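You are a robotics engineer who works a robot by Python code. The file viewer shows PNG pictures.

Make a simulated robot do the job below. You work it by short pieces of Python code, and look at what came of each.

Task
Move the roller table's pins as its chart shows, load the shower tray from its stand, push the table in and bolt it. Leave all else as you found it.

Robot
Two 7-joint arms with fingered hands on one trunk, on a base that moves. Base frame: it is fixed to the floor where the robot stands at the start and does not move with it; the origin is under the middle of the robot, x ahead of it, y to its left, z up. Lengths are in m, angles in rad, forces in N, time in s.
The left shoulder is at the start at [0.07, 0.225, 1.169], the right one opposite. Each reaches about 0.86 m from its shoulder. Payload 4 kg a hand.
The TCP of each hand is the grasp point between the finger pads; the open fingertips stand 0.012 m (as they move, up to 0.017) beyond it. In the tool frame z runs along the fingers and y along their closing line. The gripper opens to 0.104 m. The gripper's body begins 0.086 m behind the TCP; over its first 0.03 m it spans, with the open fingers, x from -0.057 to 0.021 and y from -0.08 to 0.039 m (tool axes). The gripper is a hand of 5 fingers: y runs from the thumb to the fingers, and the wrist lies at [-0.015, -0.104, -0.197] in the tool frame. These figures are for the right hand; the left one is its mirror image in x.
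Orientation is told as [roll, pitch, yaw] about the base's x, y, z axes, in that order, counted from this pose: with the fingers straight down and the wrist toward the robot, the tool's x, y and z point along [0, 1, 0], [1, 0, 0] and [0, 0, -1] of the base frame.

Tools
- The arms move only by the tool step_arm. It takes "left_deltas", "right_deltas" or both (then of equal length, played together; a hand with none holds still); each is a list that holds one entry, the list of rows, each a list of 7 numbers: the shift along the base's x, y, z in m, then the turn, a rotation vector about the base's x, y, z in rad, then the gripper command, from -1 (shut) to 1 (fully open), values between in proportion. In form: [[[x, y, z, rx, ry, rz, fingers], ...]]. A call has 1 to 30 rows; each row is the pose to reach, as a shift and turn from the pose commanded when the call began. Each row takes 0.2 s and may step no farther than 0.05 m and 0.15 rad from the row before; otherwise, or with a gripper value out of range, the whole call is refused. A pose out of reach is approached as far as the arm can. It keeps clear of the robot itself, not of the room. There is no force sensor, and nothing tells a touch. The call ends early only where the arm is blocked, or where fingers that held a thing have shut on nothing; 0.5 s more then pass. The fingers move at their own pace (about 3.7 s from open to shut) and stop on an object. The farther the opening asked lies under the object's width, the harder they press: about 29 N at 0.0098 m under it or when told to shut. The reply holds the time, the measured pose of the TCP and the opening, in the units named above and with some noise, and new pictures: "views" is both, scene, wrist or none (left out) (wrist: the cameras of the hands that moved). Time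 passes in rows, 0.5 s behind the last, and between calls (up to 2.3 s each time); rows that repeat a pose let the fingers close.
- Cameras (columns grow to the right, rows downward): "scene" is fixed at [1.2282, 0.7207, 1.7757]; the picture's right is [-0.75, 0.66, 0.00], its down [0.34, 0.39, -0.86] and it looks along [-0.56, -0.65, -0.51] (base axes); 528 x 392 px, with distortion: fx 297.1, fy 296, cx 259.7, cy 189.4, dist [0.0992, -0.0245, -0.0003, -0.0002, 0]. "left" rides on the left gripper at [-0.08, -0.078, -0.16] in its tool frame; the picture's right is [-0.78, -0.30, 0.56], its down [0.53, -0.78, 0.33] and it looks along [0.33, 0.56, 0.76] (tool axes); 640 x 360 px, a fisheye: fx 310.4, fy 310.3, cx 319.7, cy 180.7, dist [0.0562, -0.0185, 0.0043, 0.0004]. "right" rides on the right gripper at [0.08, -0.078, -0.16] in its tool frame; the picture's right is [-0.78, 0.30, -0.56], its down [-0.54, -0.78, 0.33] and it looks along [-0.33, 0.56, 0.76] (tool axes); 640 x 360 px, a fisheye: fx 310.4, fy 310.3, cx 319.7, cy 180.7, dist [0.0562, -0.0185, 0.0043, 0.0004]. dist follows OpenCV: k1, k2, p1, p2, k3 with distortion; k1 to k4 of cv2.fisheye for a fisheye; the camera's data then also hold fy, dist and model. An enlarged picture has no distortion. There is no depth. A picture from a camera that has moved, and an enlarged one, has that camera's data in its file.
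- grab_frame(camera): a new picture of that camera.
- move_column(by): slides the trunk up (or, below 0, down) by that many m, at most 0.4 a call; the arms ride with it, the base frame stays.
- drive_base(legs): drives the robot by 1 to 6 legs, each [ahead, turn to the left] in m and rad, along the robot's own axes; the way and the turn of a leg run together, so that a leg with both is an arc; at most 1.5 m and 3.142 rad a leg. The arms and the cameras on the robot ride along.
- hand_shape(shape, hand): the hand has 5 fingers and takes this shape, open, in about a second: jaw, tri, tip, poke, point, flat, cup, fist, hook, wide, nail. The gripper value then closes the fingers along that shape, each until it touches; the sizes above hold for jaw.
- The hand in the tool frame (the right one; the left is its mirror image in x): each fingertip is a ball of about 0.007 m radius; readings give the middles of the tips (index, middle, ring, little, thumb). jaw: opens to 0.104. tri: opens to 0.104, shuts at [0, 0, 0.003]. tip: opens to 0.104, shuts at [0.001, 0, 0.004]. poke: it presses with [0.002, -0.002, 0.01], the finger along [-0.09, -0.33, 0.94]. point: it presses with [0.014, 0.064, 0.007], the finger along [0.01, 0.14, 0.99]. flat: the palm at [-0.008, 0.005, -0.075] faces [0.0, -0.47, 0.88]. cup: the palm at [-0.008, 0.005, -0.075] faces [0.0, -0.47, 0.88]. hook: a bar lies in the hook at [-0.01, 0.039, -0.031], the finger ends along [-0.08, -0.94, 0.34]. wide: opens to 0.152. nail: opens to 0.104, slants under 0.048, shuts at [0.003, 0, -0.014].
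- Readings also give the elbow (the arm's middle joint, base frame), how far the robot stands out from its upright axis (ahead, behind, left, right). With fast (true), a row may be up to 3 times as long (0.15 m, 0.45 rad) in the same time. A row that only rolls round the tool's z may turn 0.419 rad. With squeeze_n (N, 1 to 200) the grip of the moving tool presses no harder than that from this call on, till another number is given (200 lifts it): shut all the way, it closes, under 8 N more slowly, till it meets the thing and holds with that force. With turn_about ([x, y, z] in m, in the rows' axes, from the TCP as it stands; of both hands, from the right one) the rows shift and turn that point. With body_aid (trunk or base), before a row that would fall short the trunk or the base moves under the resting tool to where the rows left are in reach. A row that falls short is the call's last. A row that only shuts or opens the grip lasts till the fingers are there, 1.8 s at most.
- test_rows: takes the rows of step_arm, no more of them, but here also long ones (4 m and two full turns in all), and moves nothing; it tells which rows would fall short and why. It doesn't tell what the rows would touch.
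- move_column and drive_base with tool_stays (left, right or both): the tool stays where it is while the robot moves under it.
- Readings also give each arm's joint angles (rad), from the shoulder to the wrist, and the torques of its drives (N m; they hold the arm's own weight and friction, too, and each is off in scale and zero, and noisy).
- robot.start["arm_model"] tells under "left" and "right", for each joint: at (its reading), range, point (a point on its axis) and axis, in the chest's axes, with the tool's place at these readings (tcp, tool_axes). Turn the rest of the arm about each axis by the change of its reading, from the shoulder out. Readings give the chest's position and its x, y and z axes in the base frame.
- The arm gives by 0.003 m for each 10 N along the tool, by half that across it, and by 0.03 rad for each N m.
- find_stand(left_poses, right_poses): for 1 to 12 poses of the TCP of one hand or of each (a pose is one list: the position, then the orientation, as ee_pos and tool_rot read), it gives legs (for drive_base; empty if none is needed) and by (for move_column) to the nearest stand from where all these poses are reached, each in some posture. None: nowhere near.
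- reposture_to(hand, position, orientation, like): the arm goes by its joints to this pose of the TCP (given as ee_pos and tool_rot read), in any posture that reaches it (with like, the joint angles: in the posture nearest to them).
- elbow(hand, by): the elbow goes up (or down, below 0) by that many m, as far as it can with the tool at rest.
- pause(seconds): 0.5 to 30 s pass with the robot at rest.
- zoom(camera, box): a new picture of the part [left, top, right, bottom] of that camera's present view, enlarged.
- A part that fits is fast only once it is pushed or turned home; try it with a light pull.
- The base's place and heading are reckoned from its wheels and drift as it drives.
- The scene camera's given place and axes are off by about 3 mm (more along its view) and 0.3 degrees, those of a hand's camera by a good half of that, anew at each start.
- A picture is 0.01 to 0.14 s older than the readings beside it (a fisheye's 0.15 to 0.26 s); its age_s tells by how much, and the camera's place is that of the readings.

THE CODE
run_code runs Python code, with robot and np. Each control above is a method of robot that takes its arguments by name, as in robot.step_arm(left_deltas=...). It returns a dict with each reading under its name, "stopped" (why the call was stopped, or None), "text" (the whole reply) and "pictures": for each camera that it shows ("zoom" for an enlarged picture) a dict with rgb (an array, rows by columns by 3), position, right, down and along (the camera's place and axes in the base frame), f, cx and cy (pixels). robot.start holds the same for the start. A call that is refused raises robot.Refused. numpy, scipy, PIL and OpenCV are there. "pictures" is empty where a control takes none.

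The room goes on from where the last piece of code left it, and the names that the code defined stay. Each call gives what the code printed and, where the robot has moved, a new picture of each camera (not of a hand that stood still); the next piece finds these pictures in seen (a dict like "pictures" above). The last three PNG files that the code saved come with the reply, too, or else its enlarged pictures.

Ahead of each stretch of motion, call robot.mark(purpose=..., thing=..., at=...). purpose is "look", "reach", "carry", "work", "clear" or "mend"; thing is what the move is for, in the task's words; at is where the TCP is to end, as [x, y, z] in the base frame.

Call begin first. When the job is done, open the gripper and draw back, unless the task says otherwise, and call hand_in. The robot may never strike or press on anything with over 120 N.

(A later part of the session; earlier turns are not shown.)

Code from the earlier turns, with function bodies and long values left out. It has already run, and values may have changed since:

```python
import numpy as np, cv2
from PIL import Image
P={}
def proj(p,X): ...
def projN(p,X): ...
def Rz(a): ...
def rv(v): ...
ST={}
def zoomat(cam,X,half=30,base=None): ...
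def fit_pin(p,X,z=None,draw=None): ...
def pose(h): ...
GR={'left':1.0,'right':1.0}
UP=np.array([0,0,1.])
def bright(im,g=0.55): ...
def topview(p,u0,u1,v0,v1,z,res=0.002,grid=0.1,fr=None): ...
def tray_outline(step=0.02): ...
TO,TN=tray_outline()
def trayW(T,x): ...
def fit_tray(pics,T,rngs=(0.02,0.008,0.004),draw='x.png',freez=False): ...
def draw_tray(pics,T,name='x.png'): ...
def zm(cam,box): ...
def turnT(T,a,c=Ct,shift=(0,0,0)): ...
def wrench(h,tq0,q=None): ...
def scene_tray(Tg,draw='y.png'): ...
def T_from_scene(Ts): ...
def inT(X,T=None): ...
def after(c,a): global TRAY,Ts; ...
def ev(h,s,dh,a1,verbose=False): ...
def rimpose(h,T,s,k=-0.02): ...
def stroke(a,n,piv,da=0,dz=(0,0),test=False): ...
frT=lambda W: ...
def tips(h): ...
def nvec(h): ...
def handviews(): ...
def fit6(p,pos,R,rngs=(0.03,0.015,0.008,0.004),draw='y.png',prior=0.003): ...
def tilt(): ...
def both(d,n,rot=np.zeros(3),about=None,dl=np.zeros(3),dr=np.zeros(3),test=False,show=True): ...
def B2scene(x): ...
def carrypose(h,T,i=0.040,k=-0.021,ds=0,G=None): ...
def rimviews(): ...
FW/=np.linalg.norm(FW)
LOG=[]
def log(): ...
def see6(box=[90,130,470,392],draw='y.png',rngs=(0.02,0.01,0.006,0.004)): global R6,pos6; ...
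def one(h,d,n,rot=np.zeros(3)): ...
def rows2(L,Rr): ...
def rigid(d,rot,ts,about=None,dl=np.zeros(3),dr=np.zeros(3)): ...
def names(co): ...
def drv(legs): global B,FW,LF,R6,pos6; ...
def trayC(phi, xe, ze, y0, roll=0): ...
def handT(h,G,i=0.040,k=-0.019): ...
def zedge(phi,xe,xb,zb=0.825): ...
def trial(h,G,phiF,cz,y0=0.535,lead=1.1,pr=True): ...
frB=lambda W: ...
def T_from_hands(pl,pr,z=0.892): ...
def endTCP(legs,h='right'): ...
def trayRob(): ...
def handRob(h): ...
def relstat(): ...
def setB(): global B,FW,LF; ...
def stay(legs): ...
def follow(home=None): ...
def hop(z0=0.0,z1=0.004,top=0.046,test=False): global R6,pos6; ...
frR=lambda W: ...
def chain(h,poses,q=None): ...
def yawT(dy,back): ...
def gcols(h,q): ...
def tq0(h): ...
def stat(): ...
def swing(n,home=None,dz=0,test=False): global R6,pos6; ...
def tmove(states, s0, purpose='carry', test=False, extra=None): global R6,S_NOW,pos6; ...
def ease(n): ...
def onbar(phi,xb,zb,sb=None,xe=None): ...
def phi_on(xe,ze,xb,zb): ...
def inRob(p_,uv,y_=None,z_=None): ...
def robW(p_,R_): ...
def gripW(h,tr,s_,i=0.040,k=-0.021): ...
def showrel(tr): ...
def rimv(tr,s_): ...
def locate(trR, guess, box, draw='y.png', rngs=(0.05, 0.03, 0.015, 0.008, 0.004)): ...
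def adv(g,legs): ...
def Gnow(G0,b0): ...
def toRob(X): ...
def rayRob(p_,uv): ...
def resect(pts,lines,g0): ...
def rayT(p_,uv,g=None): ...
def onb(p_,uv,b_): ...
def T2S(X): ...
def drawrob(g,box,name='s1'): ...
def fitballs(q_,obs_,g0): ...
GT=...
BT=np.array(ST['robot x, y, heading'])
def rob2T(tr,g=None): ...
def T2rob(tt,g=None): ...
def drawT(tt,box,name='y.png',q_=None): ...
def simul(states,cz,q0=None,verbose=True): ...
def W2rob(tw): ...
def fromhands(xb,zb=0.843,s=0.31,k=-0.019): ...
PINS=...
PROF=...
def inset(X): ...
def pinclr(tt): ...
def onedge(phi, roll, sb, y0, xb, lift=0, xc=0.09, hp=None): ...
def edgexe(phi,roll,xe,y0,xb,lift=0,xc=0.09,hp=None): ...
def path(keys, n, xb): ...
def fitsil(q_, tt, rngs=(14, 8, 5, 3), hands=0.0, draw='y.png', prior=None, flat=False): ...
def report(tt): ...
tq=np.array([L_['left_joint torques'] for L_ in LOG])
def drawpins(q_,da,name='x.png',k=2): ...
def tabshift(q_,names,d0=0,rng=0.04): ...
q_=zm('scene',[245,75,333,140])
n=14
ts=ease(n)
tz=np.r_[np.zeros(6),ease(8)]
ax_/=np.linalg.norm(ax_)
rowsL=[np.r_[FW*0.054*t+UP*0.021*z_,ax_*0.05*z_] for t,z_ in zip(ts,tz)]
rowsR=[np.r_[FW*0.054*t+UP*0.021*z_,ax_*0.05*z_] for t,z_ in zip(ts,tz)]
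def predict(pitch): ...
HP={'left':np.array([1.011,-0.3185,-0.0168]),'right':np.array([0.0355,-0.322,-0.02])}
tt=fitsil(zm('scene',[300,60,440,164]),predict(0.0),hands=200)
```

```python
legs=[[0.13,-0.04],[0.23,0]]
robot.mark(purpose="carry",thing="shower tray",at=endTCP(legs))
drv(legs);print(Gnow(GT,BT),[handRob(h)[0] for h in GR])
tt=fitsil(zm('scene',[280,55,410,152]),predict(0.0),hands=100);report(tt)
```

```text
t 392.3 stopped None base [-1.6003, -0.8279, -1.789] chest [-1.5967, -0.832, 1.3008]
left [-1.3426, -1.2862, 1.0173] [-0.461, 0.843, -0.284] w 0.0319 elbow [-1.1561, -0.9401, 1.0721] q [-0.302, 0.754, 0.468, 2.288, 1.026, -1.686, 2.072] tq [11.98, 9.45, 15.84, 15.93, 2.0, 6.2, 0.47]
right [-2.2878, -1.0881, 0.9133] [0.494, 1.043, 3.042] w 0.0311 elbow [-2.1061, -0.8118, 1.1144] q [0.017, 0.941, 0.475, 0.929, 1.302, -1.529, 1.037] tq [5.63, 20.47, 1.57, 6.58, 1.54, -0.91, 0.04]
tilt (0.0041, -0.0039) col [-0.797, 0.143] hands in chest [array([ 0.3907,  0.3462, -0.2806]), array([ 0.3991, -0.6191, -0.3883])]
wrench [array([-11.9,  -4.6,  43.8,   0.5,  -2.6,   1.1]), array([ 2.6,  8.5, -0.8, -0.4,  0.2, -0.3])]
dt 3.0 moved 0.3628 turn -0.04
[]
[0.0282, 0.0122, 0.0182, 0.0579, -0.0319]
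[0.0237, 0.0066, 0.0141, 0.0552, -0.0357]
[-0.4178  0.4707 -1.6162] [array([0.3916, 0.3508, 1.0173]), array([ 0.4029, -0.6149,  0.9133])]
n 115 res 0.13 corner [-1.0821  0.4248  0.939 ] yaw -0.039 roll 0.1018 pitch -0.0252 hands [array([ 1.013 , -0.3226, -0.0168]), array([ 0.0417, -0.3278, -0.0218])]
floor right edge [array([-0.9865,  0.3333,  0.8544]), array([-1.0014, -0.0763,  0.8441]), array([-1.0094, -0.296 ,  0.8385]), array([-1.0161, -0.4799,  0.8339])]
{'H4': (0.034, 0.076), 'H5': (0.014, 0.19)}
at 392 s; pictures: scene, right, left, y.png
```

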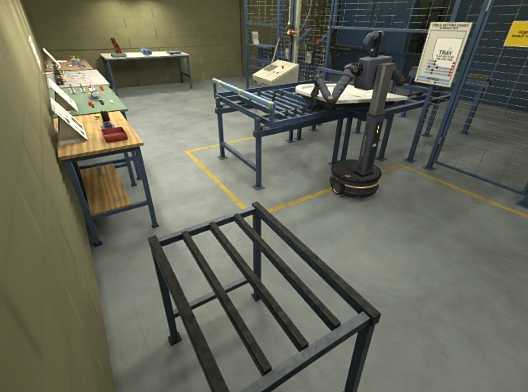

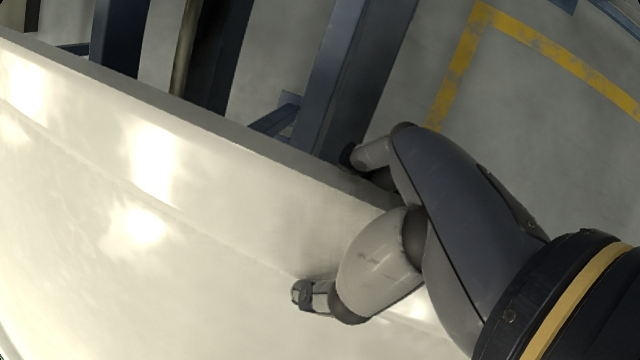

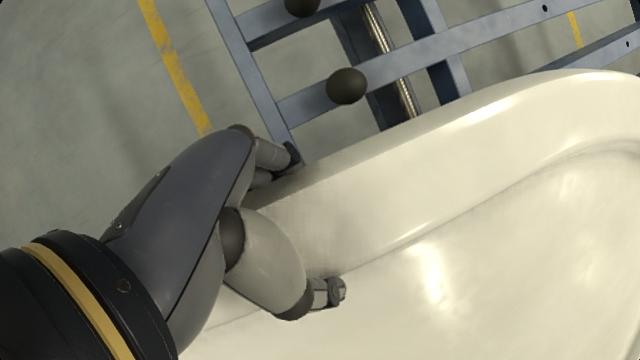

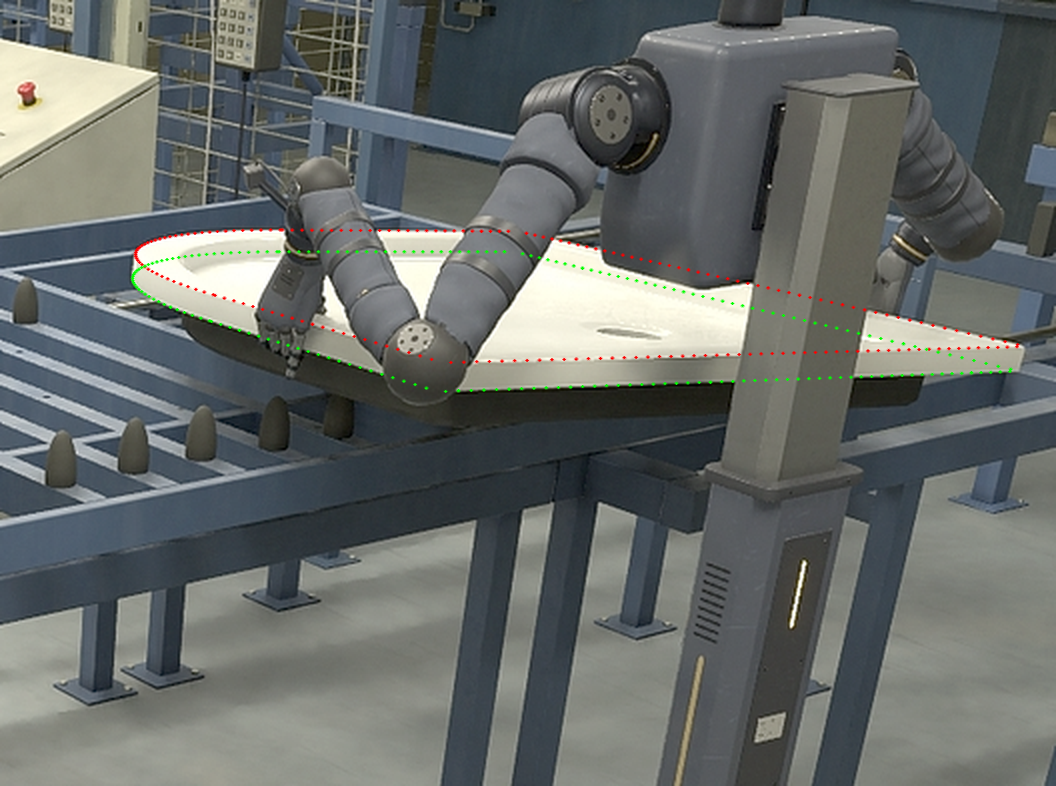

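```python
def T2W(X):
    X=np.array(X,float);g=Gnow(GT,BT);b_=ST['robot x, y, heading'];return (X-[g[0],g[1],0])@Rz(b_[2]-g[2]).T+np.r_[b_[:2],0]
def W2T(X):
    X=np.array(X,float);g=Gnow(GT,BT);b_=ST['robot x, y, heading'];return (X-np.r_[b_[:2],0])@Rz(g[2]-b_[2]).T+[g[0],g[1],0]
def drawH(q_,tt=None,name='x.png',k=2,da=0):
    im=np.array(Image.fromarray(bright(q_['rgb'],0.6)).resize((q_['rgb'].shape[1]*k,q_['rgb'].shape[0]*k),Image.LANCZOS))
    front=lambda X:((X-q_['position'])@q_['along'])>0.02
    for n,(a_,b_) in PINS.items():
        X=T2W(PROF+[a_+da,b_,0])
        if front(X).all(): uv=projN(q_,X)*k+(k-1)/2;cv2.polylines(im,[cv2.convexHull((uv*16).astype(np.int32))],True,(255,0,0),1,cv2.LINE_AA,4)
    if tt is not None:
        X=T2W(TO@tt[1].T+tt[0])
        for u_,v_ in projN(q_,X[front(X)]): cv2.circle(im,(int(u_*k),int(v_*k)),2,(255,0,0),-1)
    Image.fromarray(im).save(name)
q_=zm('left',[250,0,640,220]);drawH(q_,tt)
```

```text
at 392 s; pictures: x.png
```

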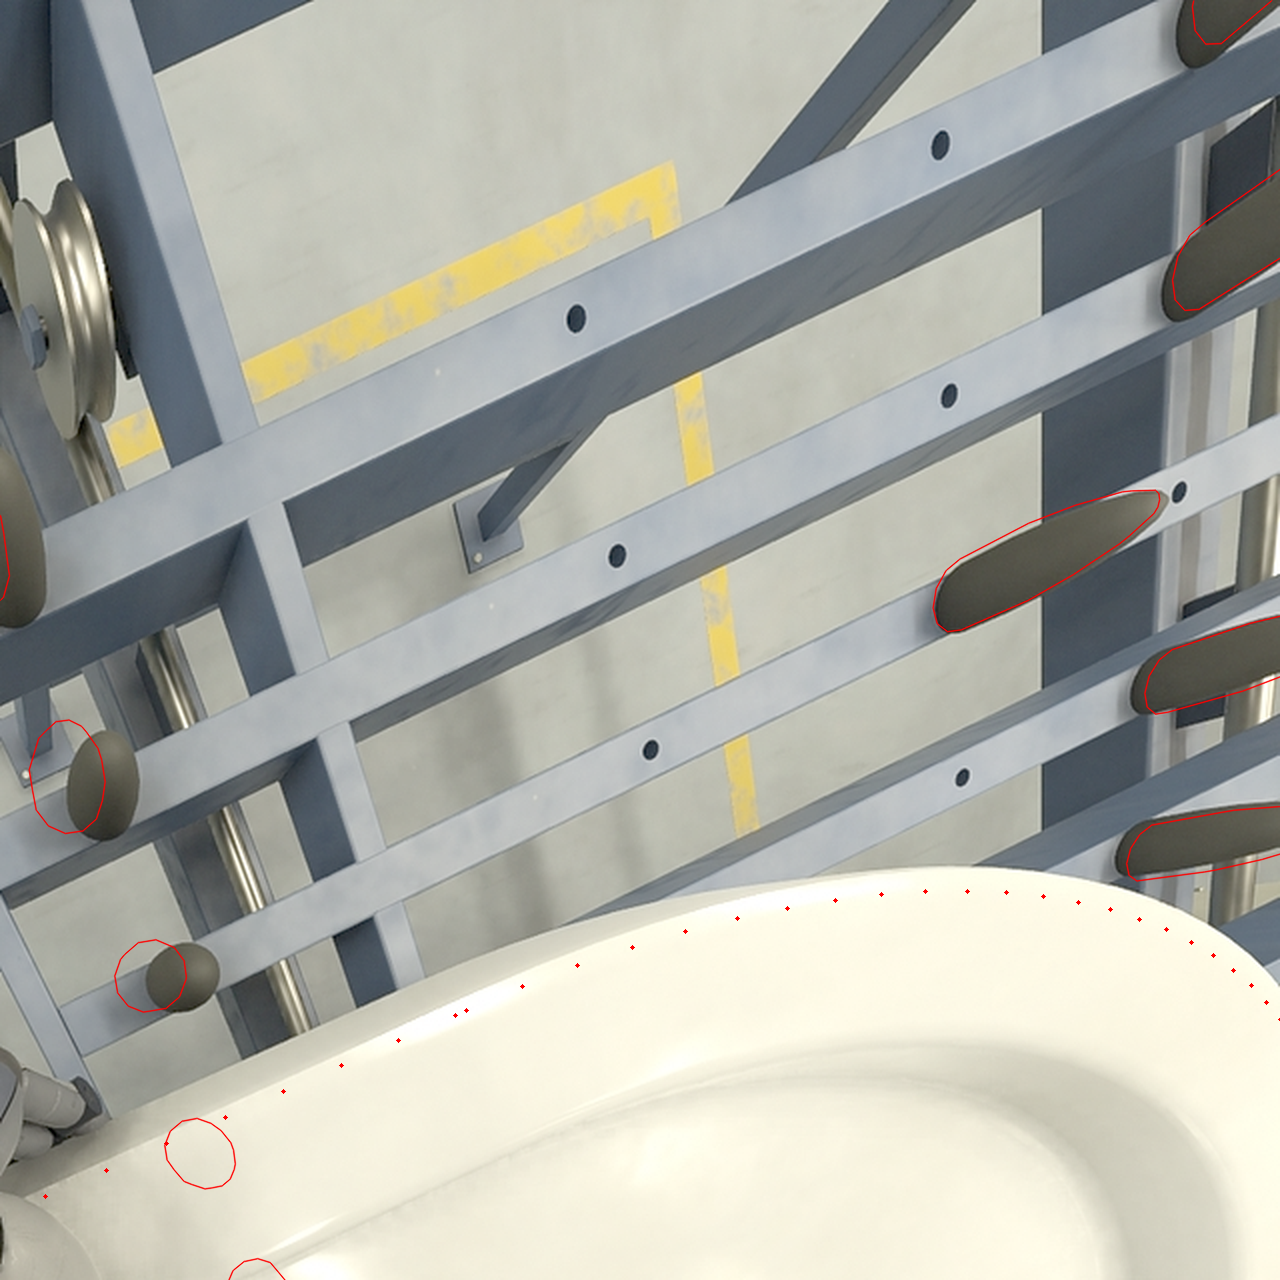

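```python
def pinsee(cam,guess,name='x.png'):
    out={};ims=[]
    for n,(a_,b_) in guess.items():
        X=T2W([a_,b_,0.843]);p=zoomat(cam,X+[0,0,0.03],55);im=p['rgb'].copy();Y,e=fit_pin(p,X,draw=im);out[n]=W2T(Y);print(n,out[n].round(4),'d',(out[n][:2]-PINS[n]).round(4),round(e*1000,2));ims.append(cv2.resize(bright(im,0.7),(400,400)))
    while len(ims)%3: ims.append(ims[0]*0)
    Image.fromarray(np.vstack([np.hstack(ims[i:i+3]) for i in range(0,len(ims),3)])).save(name);return out
o_=pinsee('left',{'H2':(0.107,-0.016),'H3':(-0.006,-0.016),'R3c3':(0,-0.579),'R4c2':(-0.113,-0.73),'R5c2':(-0.225,-0.72)})
P['left']=robot.grab_frame(camera='left')['pictures']['left'];P['right']=robot.grab_frame(camera='right')['pictures']['right']
Image.fromarray(bright(topview(q_,-0.35,0.3,-0.85,0.15,0.843,res=0.001,grid=0.05,fr=T2W),0.7)).save('y.png')
qr=zm('right',[130,0,450,200])
Image.fromarray(bright(topview(qr,-1.45,-0.95,-0.45,0.2,0.843,res=0.0007,grid=0.05,fr=T2W),0.6)).save('z.png')
print(W2T(q_['position']),W2T(qr['position']))
```

```text
H2 [ 0.1008 -0.017   0.843 ] d [-0.0102 -0.017 ] 0.2
H3 [-0.0091 -0.0181  0.843 ] d [-0.0091 -0.0181] 0.19
R3c3 [-0.0021 -0.5852  0.843 ] d [-0.0021 -0.0062] 1.5
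R4c2 [-0.1103 -0.7327  0.843 ] d [0.0027 0.0093] 1.47
R5c2 [-0.2263 -0.7257  0.843 ] d [0.0017 0.0093] 1.11
[-0.0037  0.0552  1.1947] [-1.1667  0.0935  1.0713]
at 392 s; pictures: x.png, y.png, z.png
```

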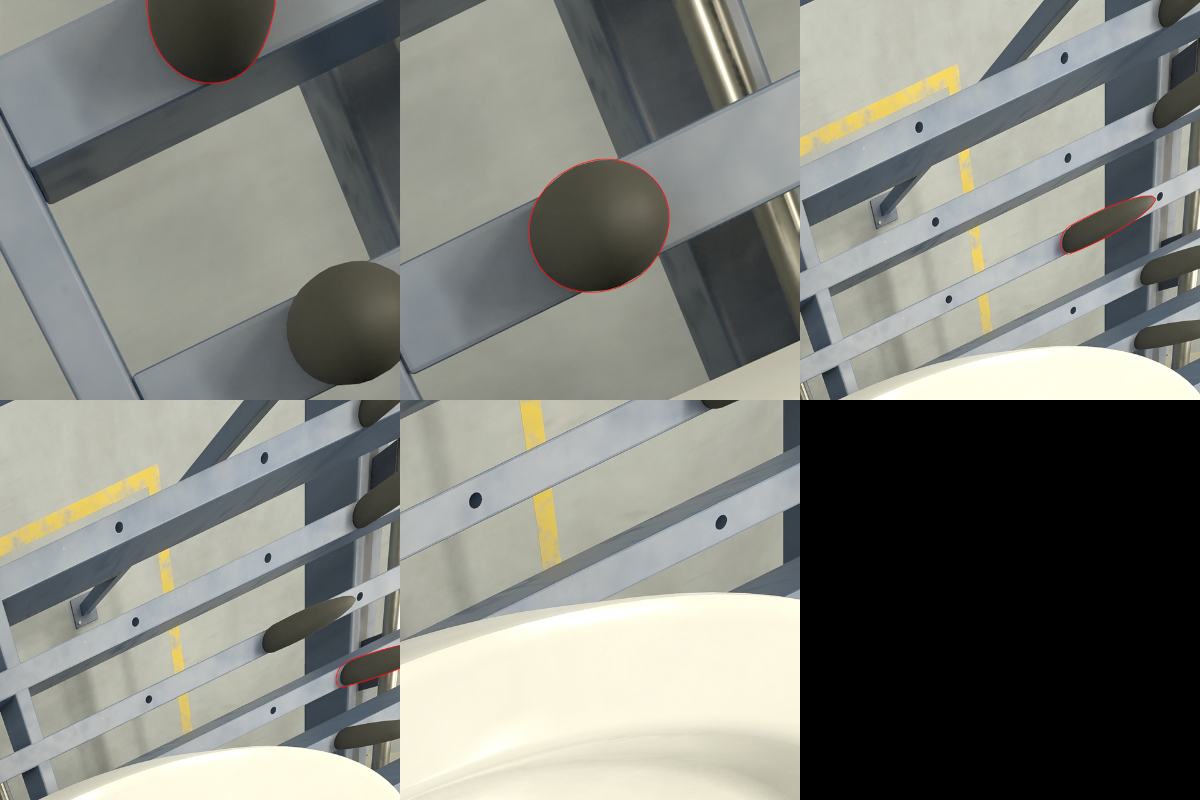

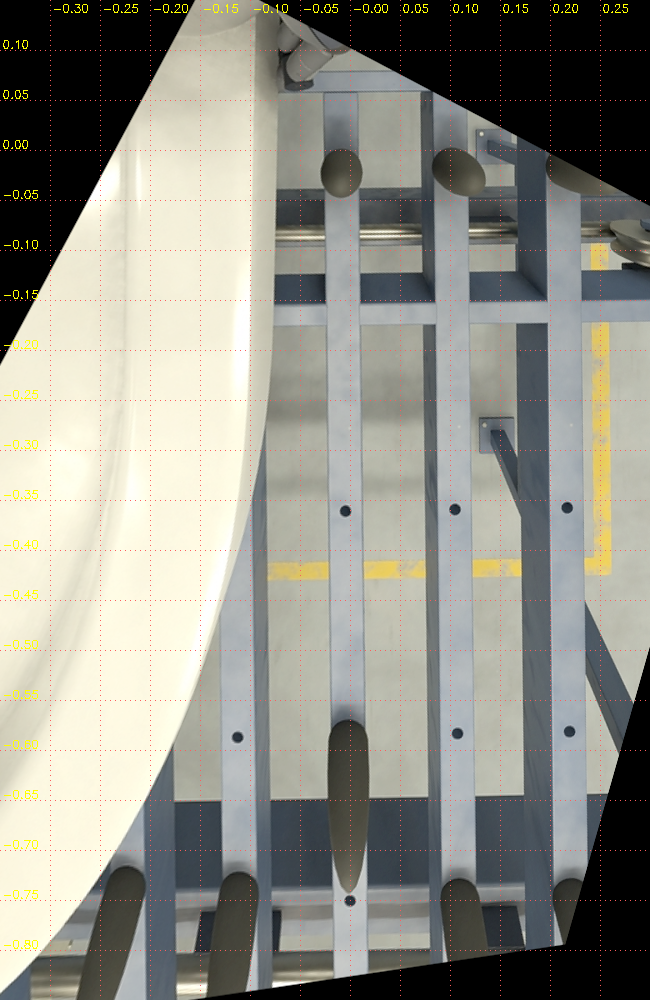

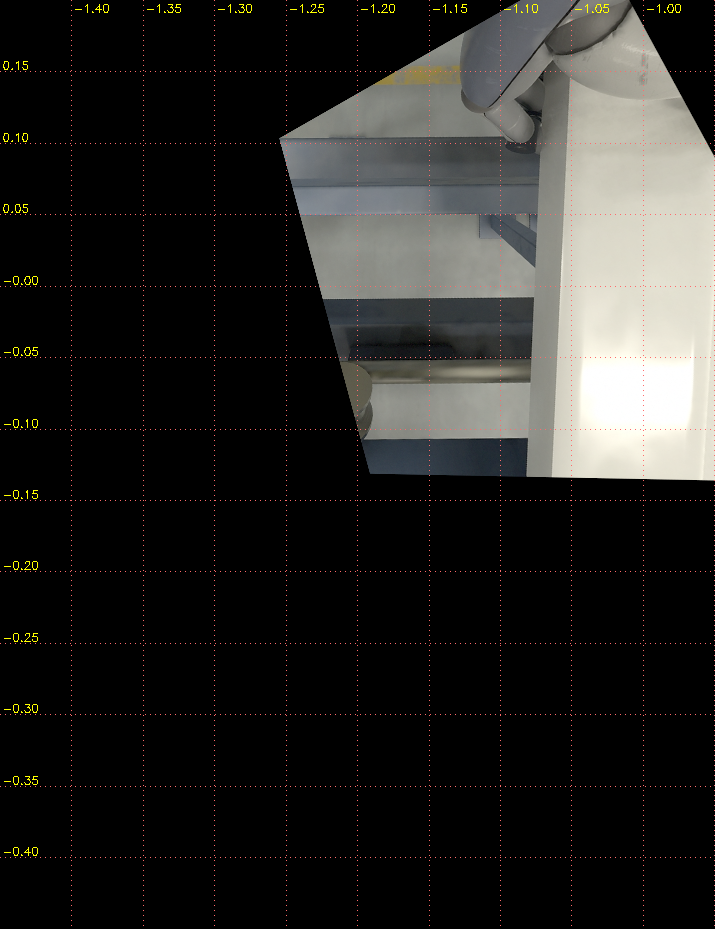

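```python
def regT(da,db,dr):
    # the table's origin was seen at (da,db), turned by dr, in the assumed frame
    global GT,BT
    g=Gnow(GT,BT);v=Rz(-dr)@np.array([g[0]-da,g[1]-db,0]);GT=np.array([v[0],v[1],g[2]-dr]);BT=np.array(ST['robot x, y, heading']);print('robot in table',GT+[0,0,np.pi/2])
GTs,BTs=np.array(GT),np.array(BT)
regT(-0.009,-0.018,0.009)
legs=[[0.245,0],[0.10,0.047]]
robot.mark(purpose="carry",thing="shower tray",at=endTCP(legs))
drv(legs);print(Gnow(GT,BT)+[0,0,np.pi/2],[handRob(h)[0] for h in GR])
tp=predict(-0.008);print(tp[0],np.arctan2(tp[1][1,0],tp[1][0,0]));report(tp)
tt=fitsil(zm('scene',[265,55,385,144]),predict(-0.008),hands=30);report(tt)
```

```text
robot in table [-0.4044  0.4924 -0.0544]
t 395.5 stopped None base [-1.676, -1.1642, -1.741] chest [-1.6709, -1.1699, 1.3019]
left [-1.3958, -1.6095, 1.0182] [-0.466, 0.838, -0.246] w 0.0313 elbow [-1.2266, -1.2569, 1.0706] q [-0.305, 0.752, 0.473, 2.292, 1.025, -1.684, 2.066] tq [11.88, 9.64, 15.22, 15.53, 2.16, 6.03, 0.63]
right [-2.3451, -1.4538, 0.9033] [0.506, 1.054, 3.108] w 0.0318 elbow [-2.1772, -1.1679, 1.1095] q [0.016, 0.927, 0.475, 0.915, 1.307, -1.525, 1.012] tq [10.48, 33.39, 6.37, 10.71, 3.75, -0.1, 0.73]
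tilt (0.0052, -0.0025) col [-0.797, 0.143] hands in chest [array([ 0.3883,  0.3461, -0.2808]), array([ 0.3958, -0.6155, -0.3981])]
wrench [array([-10.6,  -5.4,  43.3,   0.4,  -2.1,   1.1]), array([ 3.4,  3. , 21.2, -0.7,  0.9, -0.7])]
dt 3.2 moved 0.3447 turn 0.048
[]
[0.0282, 0.0122, 0.019, 0.0579, -0.0319]
[0.0204, 0.0079, 0.0161, 0.0562, -0.0336]
[-0.4242  0.1482 -0.0064] [array([0.3914, 0.3516, 1.0182]), array([ 0.3987, -0.6104,  0.9033])]
[-1.0776  0.0753  0.9212] -0.0023152917150678414
floor right edge [array([-0.9777, -0.0142,  0.8395]), array([-0.9782, -0.4242,  0.8362]), array([-0.9785, -0.6442,  0.8345]), array([-0.9788, -0.8282,  0.833 ])]
{'H3': (0.108, -0.017), 'H4': (0.069, 0.059), 'H5': (0.056, 0.059), 'R5c2': (0.068, 0.049)}
n 125 res 0.13 corner [-1.0877  0.0699  0.9261] yaw -0.002 roll 0.1114 pitch -0.0095 hands [array([ 1.0171, -0.3135, -0.0184]), array([ 0.0483, -0.3167, -0.0253])]
floor right edge [array([-0.9881, -0.0194,  0.8438]), array([-0.9884, -0.4294,  0.84  ]), array([-0.9886, -0.6494,  0.8379]), array([-0.9888, -0.8334,  0.8361])]
{'H3': (0.138, -0.027), 'H4': (0.082, 0.054), 'H5': (0.069, 0.054), 'R5c2': (0.069, 0.046)}
at 395 s; pictures: scene, right, left, y.png
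```

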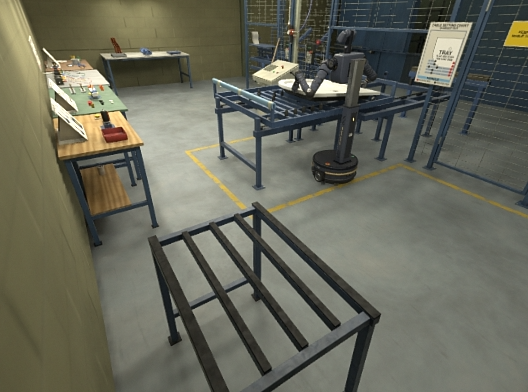

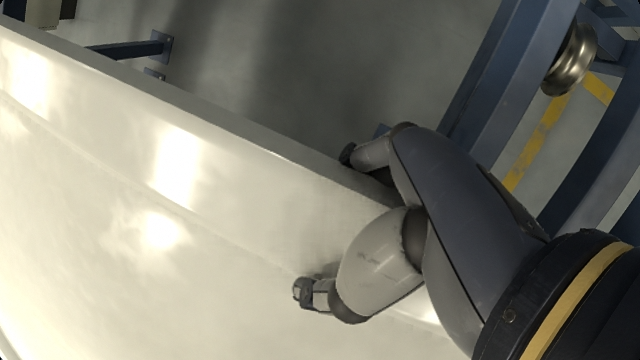

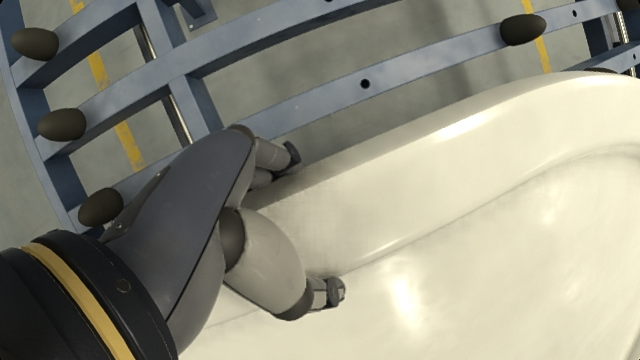

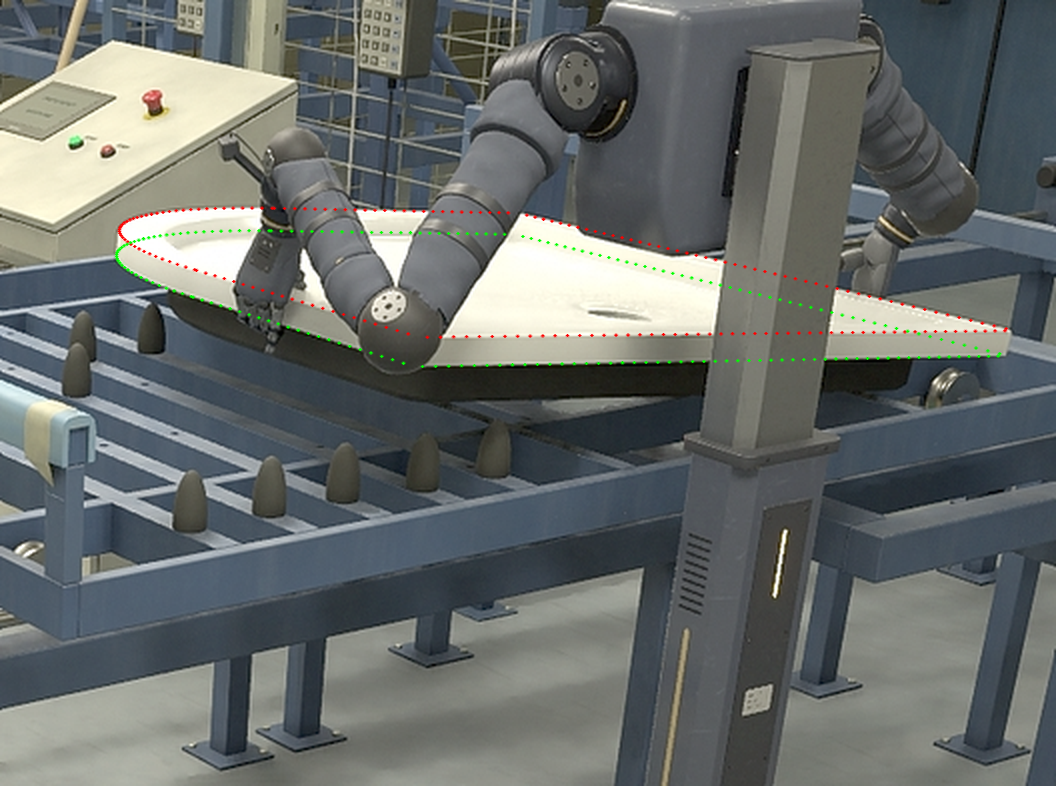

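```python
o_=pinsee('left',{n:PINS[n] for n in ['H1','H2','H3','R3c3']})
q1=zm('left',[330,0,640,200]);q2=zm('left',[0,0,330,260])
a=topview(q1,-0.35,0.3,-0.95,0.15,0.843,res=0.001,grid=0.05,fr=T2W);b=topview(q2,-0.35,0.3,-0.95,0.15,0.843,res=0.001,grid=0.05,fr=T2W)
Image.fromarray(bright(np.vstack([b[:420],a[420:]]),0.7)).save('y.png')
frT=lambda W:T2W(np.array(W)@tp[1].T+tp[0])
a=topview(zm('left',[300,40,640,340]),0.4,1.1,-1.05,-0.28,0,res=0.001,grid=0.05,fr=frT)
for X in TO:
    cv2.circle(a,(int(round((X[0]-0.4)*1000)),int(round((-0.28-X[1])*1000))),1,(0,0,255),-1)
b=topview(zm('right',[0,0,380,260]),-0.1,0.2,-1.05,-0.28,0,res=0.001,grid=0.05,fr=frT)
Image.fromarray(np.hstack([b,a])).save('z.png')
```

```text
H1 [ 0.2203 -0.0116  0.843 ] d [-0.0047 -0.0116] 0.61
H2 [0.1118 0.     0.843 ] d [0.0008 0.    ] 1.18
H3 [-0.0022 -0.0107  0.843 ] d [-0.0022 -0.0107] 0.46
R3c3 [-0.0007 -0.5822  0.843 ] d [-0.0007 -0.0032] 0.39
at 395 s; pictures: x.png, y.png, z.png
```

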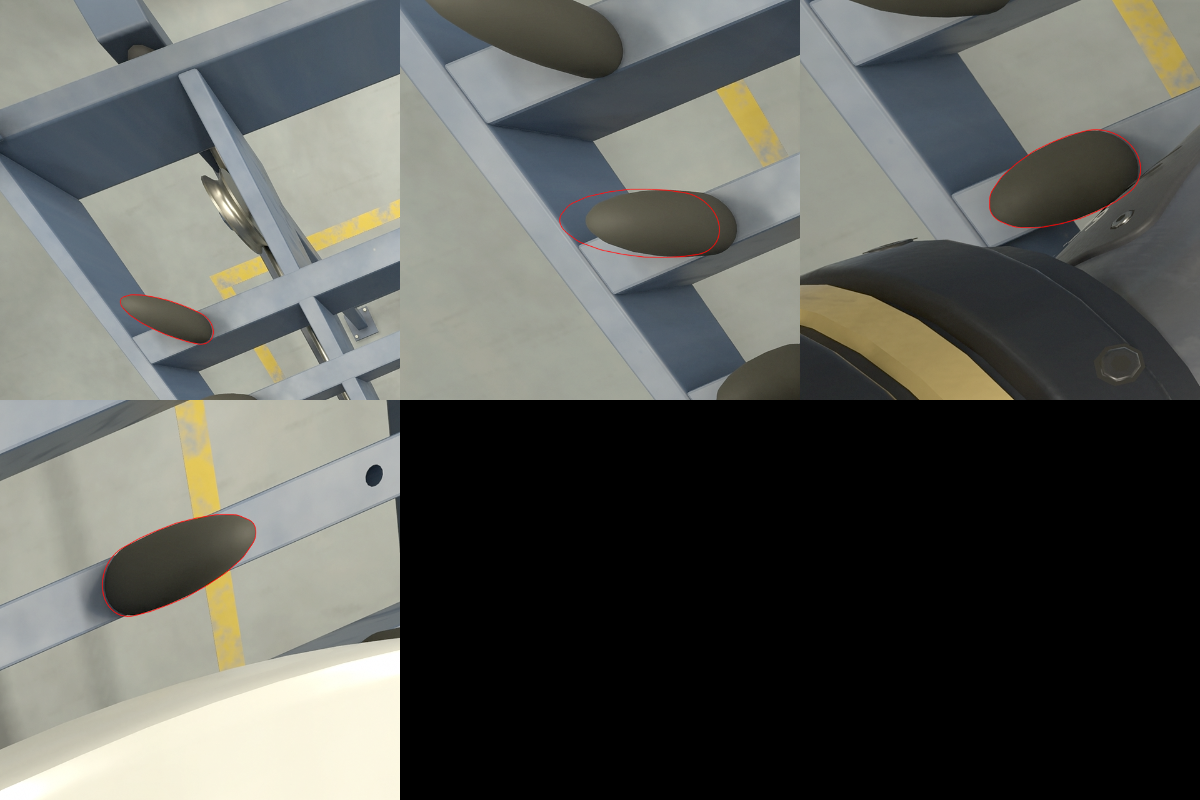

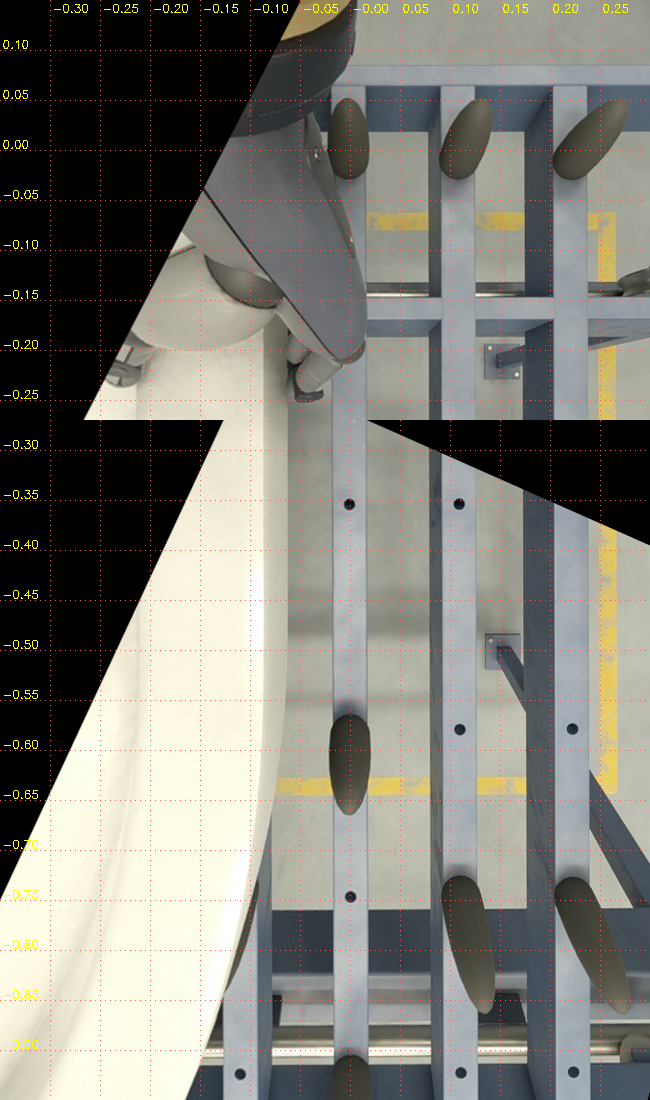

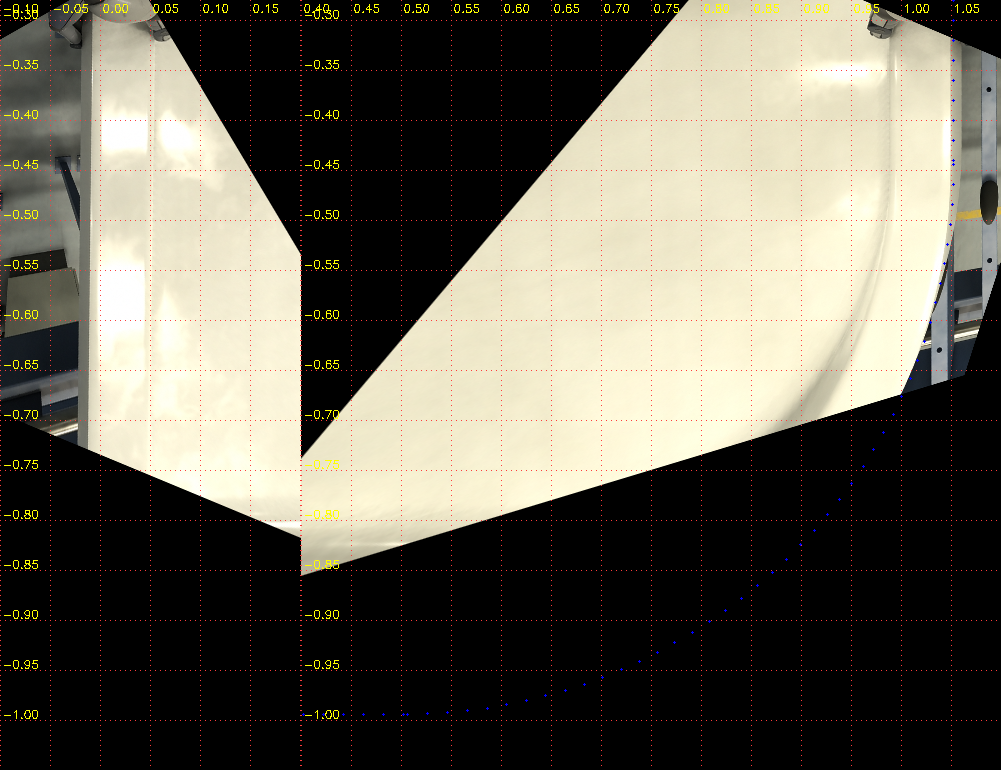

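```python
regT(-0.0018,-0.0075,0.001)
def tray_rows(piv,droll,shift,ts,tsh,dyaw=0,dz={'left':0,'right':0}):
    # roll about the floor's right edge (table frame point piv), shift in the table frame
    out={}
    eb=T2W([0,1,0])-T2W([0,0,0]);ea=T2W([1,0,0])-T2W([0,0,0]);C=T2W(piv)
    for h in GR:
        p=pose(h)[0];out[h]=[np.r_[C+rv(eb*droll*t+UP*dyaw*u)@(p-C)-p+(ea*shift[0]+eb*shift[1])*u+UP*dz[h]*t,eb*droll*t+UP*dyaw*u] for t,u in zip(ts,tsh)]
    return out
o=tray_rows([-0.982,-0.3,0.842],0.088,(-0.010,-0.012),ease(18),np.r_[ease(9),np.ones(9)])
print(o['left'][-1],o['right'][-1])
robot.mark(purpose="carry",thing="shower tray",at=[float(x) for x in pose('left')[0]+o['left'][-1][:3]])
rows2(o['left'],o['right'])
tp=predict(0);print(tp[0],np.arctan2(tp[1][1,0],tp[1][0,0]))
tt=fitsil(zm('scene',[265,55,385,144]),predict(0),hands=30);report(tt)
print(tabshift(zm('scene',[245,75,333,140]),['H1','H2','H3']))
```

```text
robot in table [-0.4223  0.1561 -0.0074]
[-0.     -0.0122 -0.0805  0.0143  0.0868  0.    ] [-0.0063 -0.0111  0.0045  0.0143  0.0868  0.    ]
t 399.3 stopped None base [-1.676, -1.1644, -1.739] chest [-1.6725, -1.1685, 1.3021]
left [-1.3951, -1.618, 0.9365] [-0.481, 0.923, -0.255] w 0.0314 elbow [-1.2477, -1.2313, 1.0532] q [-0.361, 0.653, 0.375, 2.1, 0.965, -1.463, 1.906] tq [12.28, 8.69, 15.21, 20.14, 3.54, 6.3, 0.61]
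right [-2.3522, -1.464, 0.9075] [0.492, 0.968, 3.091] w 0.0314 elbow [-2.1774, -1.1671, 1.1111] q [-0.002, 0.927, 0.469, 0.991, 1.258, -1.475, 1.058] tq [12.22, 33.47, 6.28, 10.8, 3.62, 0.78, 0.71]
tilt (0.0038, -0.0017) col [-0.797, 0.143] hands in chest [array([ 0.3981,  0.3493, -0.3635]), array([ 0.4065, -0.62  , -0.3942])]
wrench [array([-11.5,  -5.8,  45.9,   1.1,  -2.6,   1.9]), array([ 7.6,  1.7, 19.4, -0.5,  1.1, -0.3])]
[-1.0797  0.0727  0.9265] -0.00028247551682312376
n 117 res 0.11 corner [-1.0896  0.0618  0.9315] yaw -0.0013 roll 0.0246 pitch -0.0024 hands [array([ 1.0184, -0.3066, -0.0194]), array([ 0.0485, -0.3111, -0.0245])]
floor right edge [array([-0.9975, -0.0281,  0.8416]), array([-0.998 , -0.4381,  0.8406]), array([-0.9983, -0.6581,  0.8401]), array([-0.9985, -0.8421,  0.8397])]
{'H4': (0.01, 0.045), 'H5': (0.008, 0.045), 'R5c2': (0.006, 0.047)}
{'H1': (-0.0019, 0.88), 'H2': (-0.0028, 0.89), 'H3': (-0.003, 0.95)}
at 399 s; pictures: scene, right, left, y.png
```

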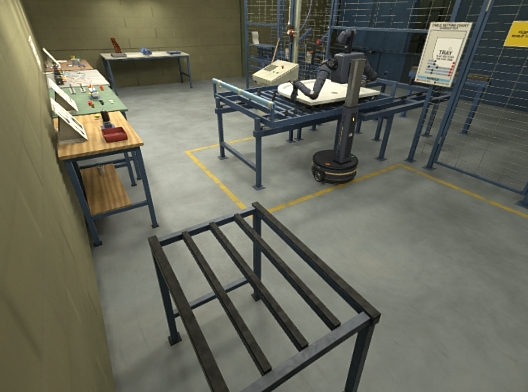

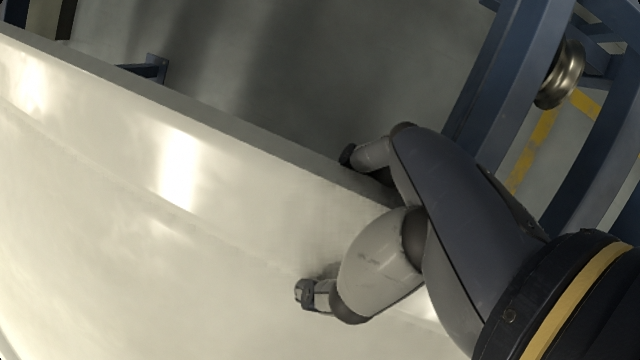

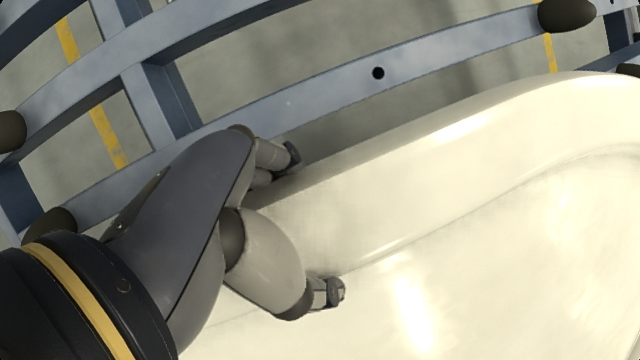

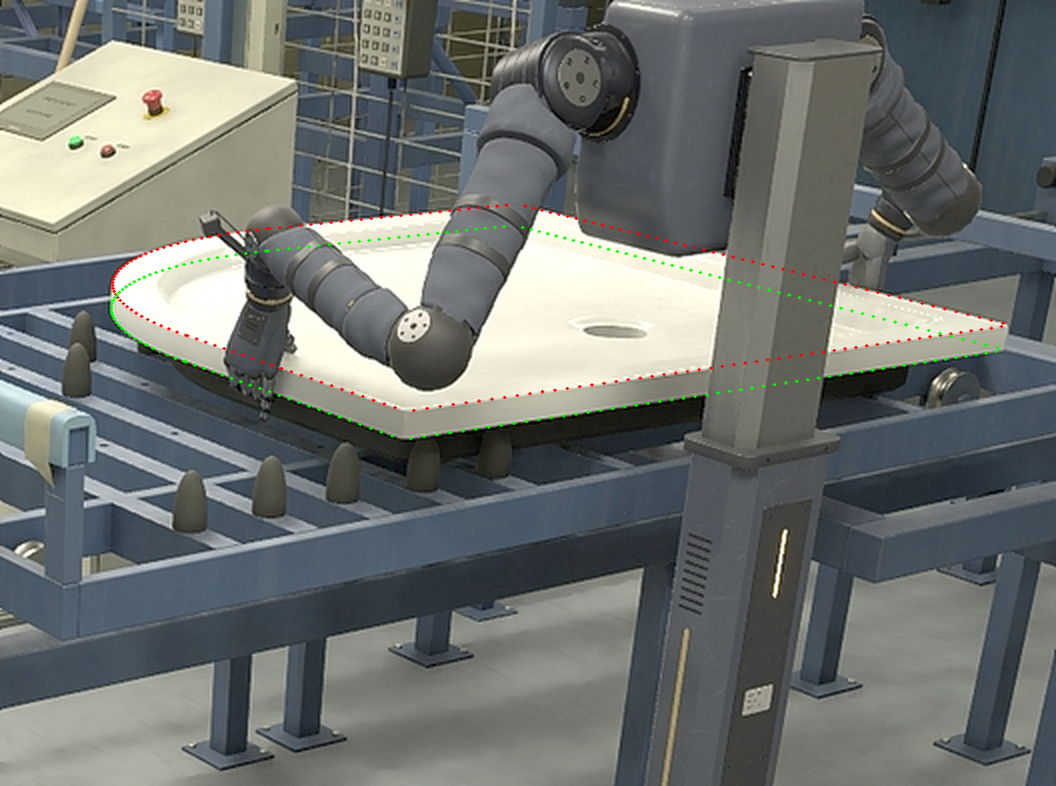

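```python
o_=pinsee('left',{n:PINS[n] for n in ['R3c3']})
q1=zm('left',[330,0,640,200])
zl=0.935+0.0246*0.965
a=topview(q1,-0.2,0.08,-0.8,-0.25,0.843-0.003,res=0.0007,grid=0.02,fr=T2W);b=topview(q1,-0.2,0.08,-0.8,-0.25,zl-0.003,res=0.0007,grid=0.02,fr=T2W)
for X in TO+[-1.0805,0.066,0]: cv2.circle(b,(int(round((X[0]+0.2)/0.0007)),int(round((-0.25-X[1])/0.0007))),2,(0,0,255),-1)
Image.fromarray(np.hstack([bright(a,0.7),b])).save('y.png')
Image.fromarray(bright(zm('scene',[280,88,368,153])['rgb'],0.45)).resize((1056,784),Image.LANCZOS).save('z.png')
```

```text
R3c3 [ 0.0016 -0.5687  0.843 ] d [0.0016 0.0103] 0.67
at 399 s; pictures: x.png, y.png, z.png
```

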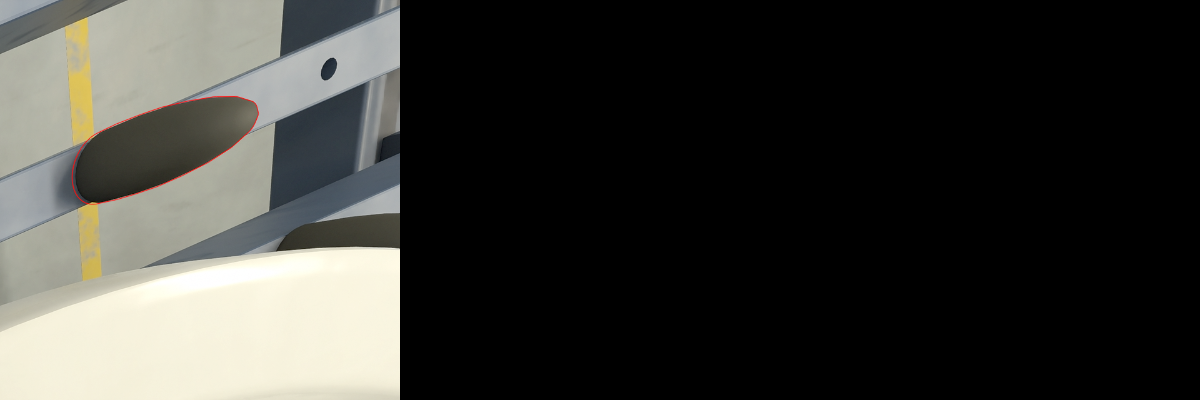

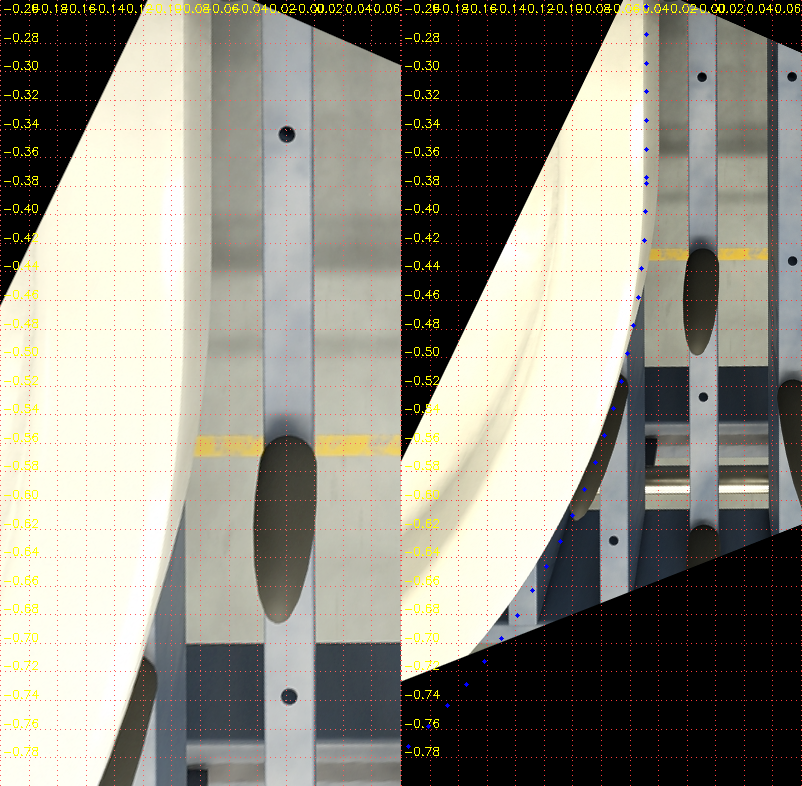

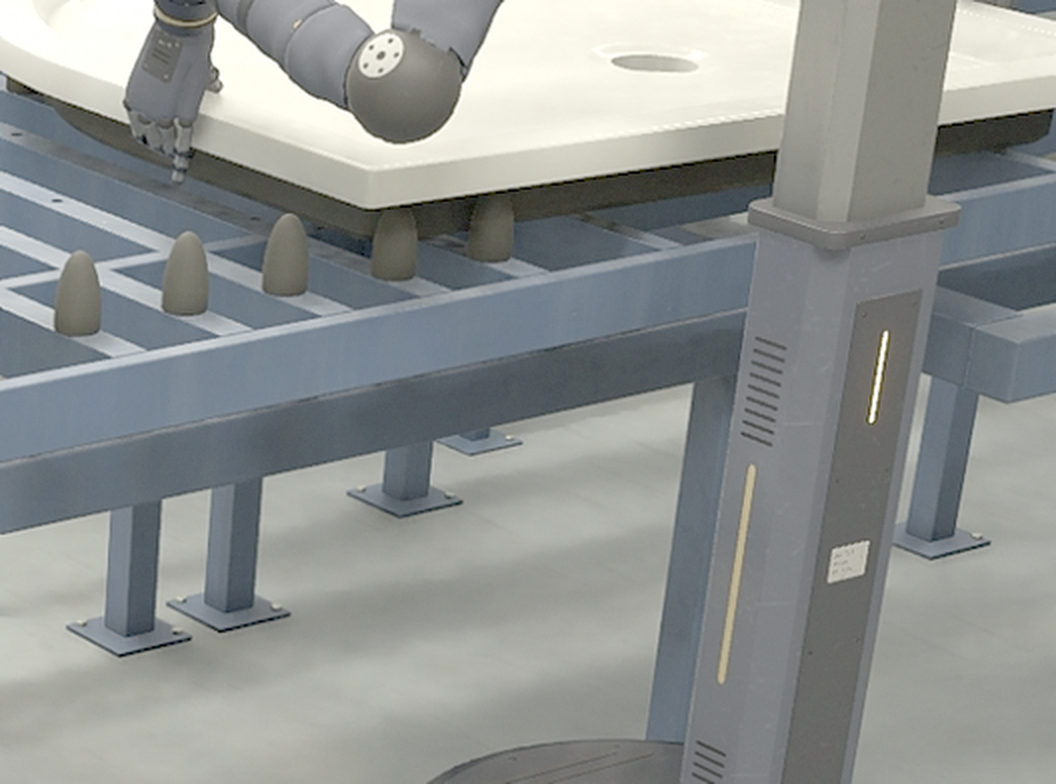

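```python
n=12
o=tray_rows([-0.99,-0.3,0.842],0.0246,(0.001,-0.005),np.r_[ease(9),np.ones(3)],np.r_[ease(5),np.ones(7)])
tz=np.r_[np.zeros(5),ease(7)]
for h,d in [('left',-0.014),('right',-0.008)]:
    for r_,t in zip(o[h],tz): r_[2]+=d*t
robot.mark(purpose="carry",thing="shower tray",at=[float(x) for x in pose('left')[0]+o['left'][-1][:3]])
rows2(o['left'],o['right'])
tp=predict(0);print(tp[0],np.arctan2(tp[1][1,0],tp[1][0,0]))
tt=fitsil(zm('scene',[265,55,385,144]),predict(0),hands=30);report(tt)
print(tabshift(zm('scene',[245,75,333,140]),['H1','H2','H3']))
```

```text
t 402.1 stopped None base [-1.676, -1.1644, -1.739] chest [-1.6721, -1.1634, 1.3008]
left [-1.3933, -1.6226, 0.912] [-0.48, 0.932, -0.253] w 0.0312 elbow [-1.2536, -1.2357, 1.0493] q [-0.337, 0.639, 0.326, 2.012, 0.949, -1.408, 1.861] tq [5.92, 5.9, 7.23, 10.62, 1.35, 3.02, 0.57]
right [-2.3517, -1.4662, 0.9088] [0.485, 0.938, 3.084] w 0.0312 elbow [-2.1754, -1.1681, 1.1057] q [-0.003, 0.922, 0.457, 1.026, 1.232, -1.452, 1.087] tq [8.2, 26.59, 3.7, 6.88, 1.18, 1.65, 0.56]
tilt (-0.0004, -0.0013) col [-0.797, 0.143] hands in chest [array([ 0.4059,  0.3522, -0.3885]), array([ 0.4121, -0.6188, -0.393 ])]
wrench [array([-0.5, -6.1, 13.7,  1.3, -0.9,  1.3]), array([ 8.8, -1.8,  1.9, -0.4,  0.6, -0.3])]
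[-1.077   0.0707  0.9288] -0.0025099057489632037
n 117 res 0.1 corner [-1.0871  0.0581  0.933 ] yaw -0.0018 roll 0.0009 pitch -0.0003 hands [array([ 1.0187, -0.3067, -0.0219]), array([ 0.0476, -0.3094, -0.0242])]
floor right edge [array([-0.9972, -0.032 ,  0.8411]), array([-0.9979, -0.442 ,  0.841 ]), array([-0.9983, -0.662 ,  0.8409]), array([-0.9986, -0.846 ,  0.8409])]
{'H4': (-0.011, 0.041), 'H5': (-0.011, 0.041), 'R5c2': (-0.011, 0.051)}
{'H1': (-0.002, 0.88), 'H2': (-0.0028, 0.89), 'H3': (-0.0041, 0.96)}
at 402 s; pictures: scene, right, left, y.png
```

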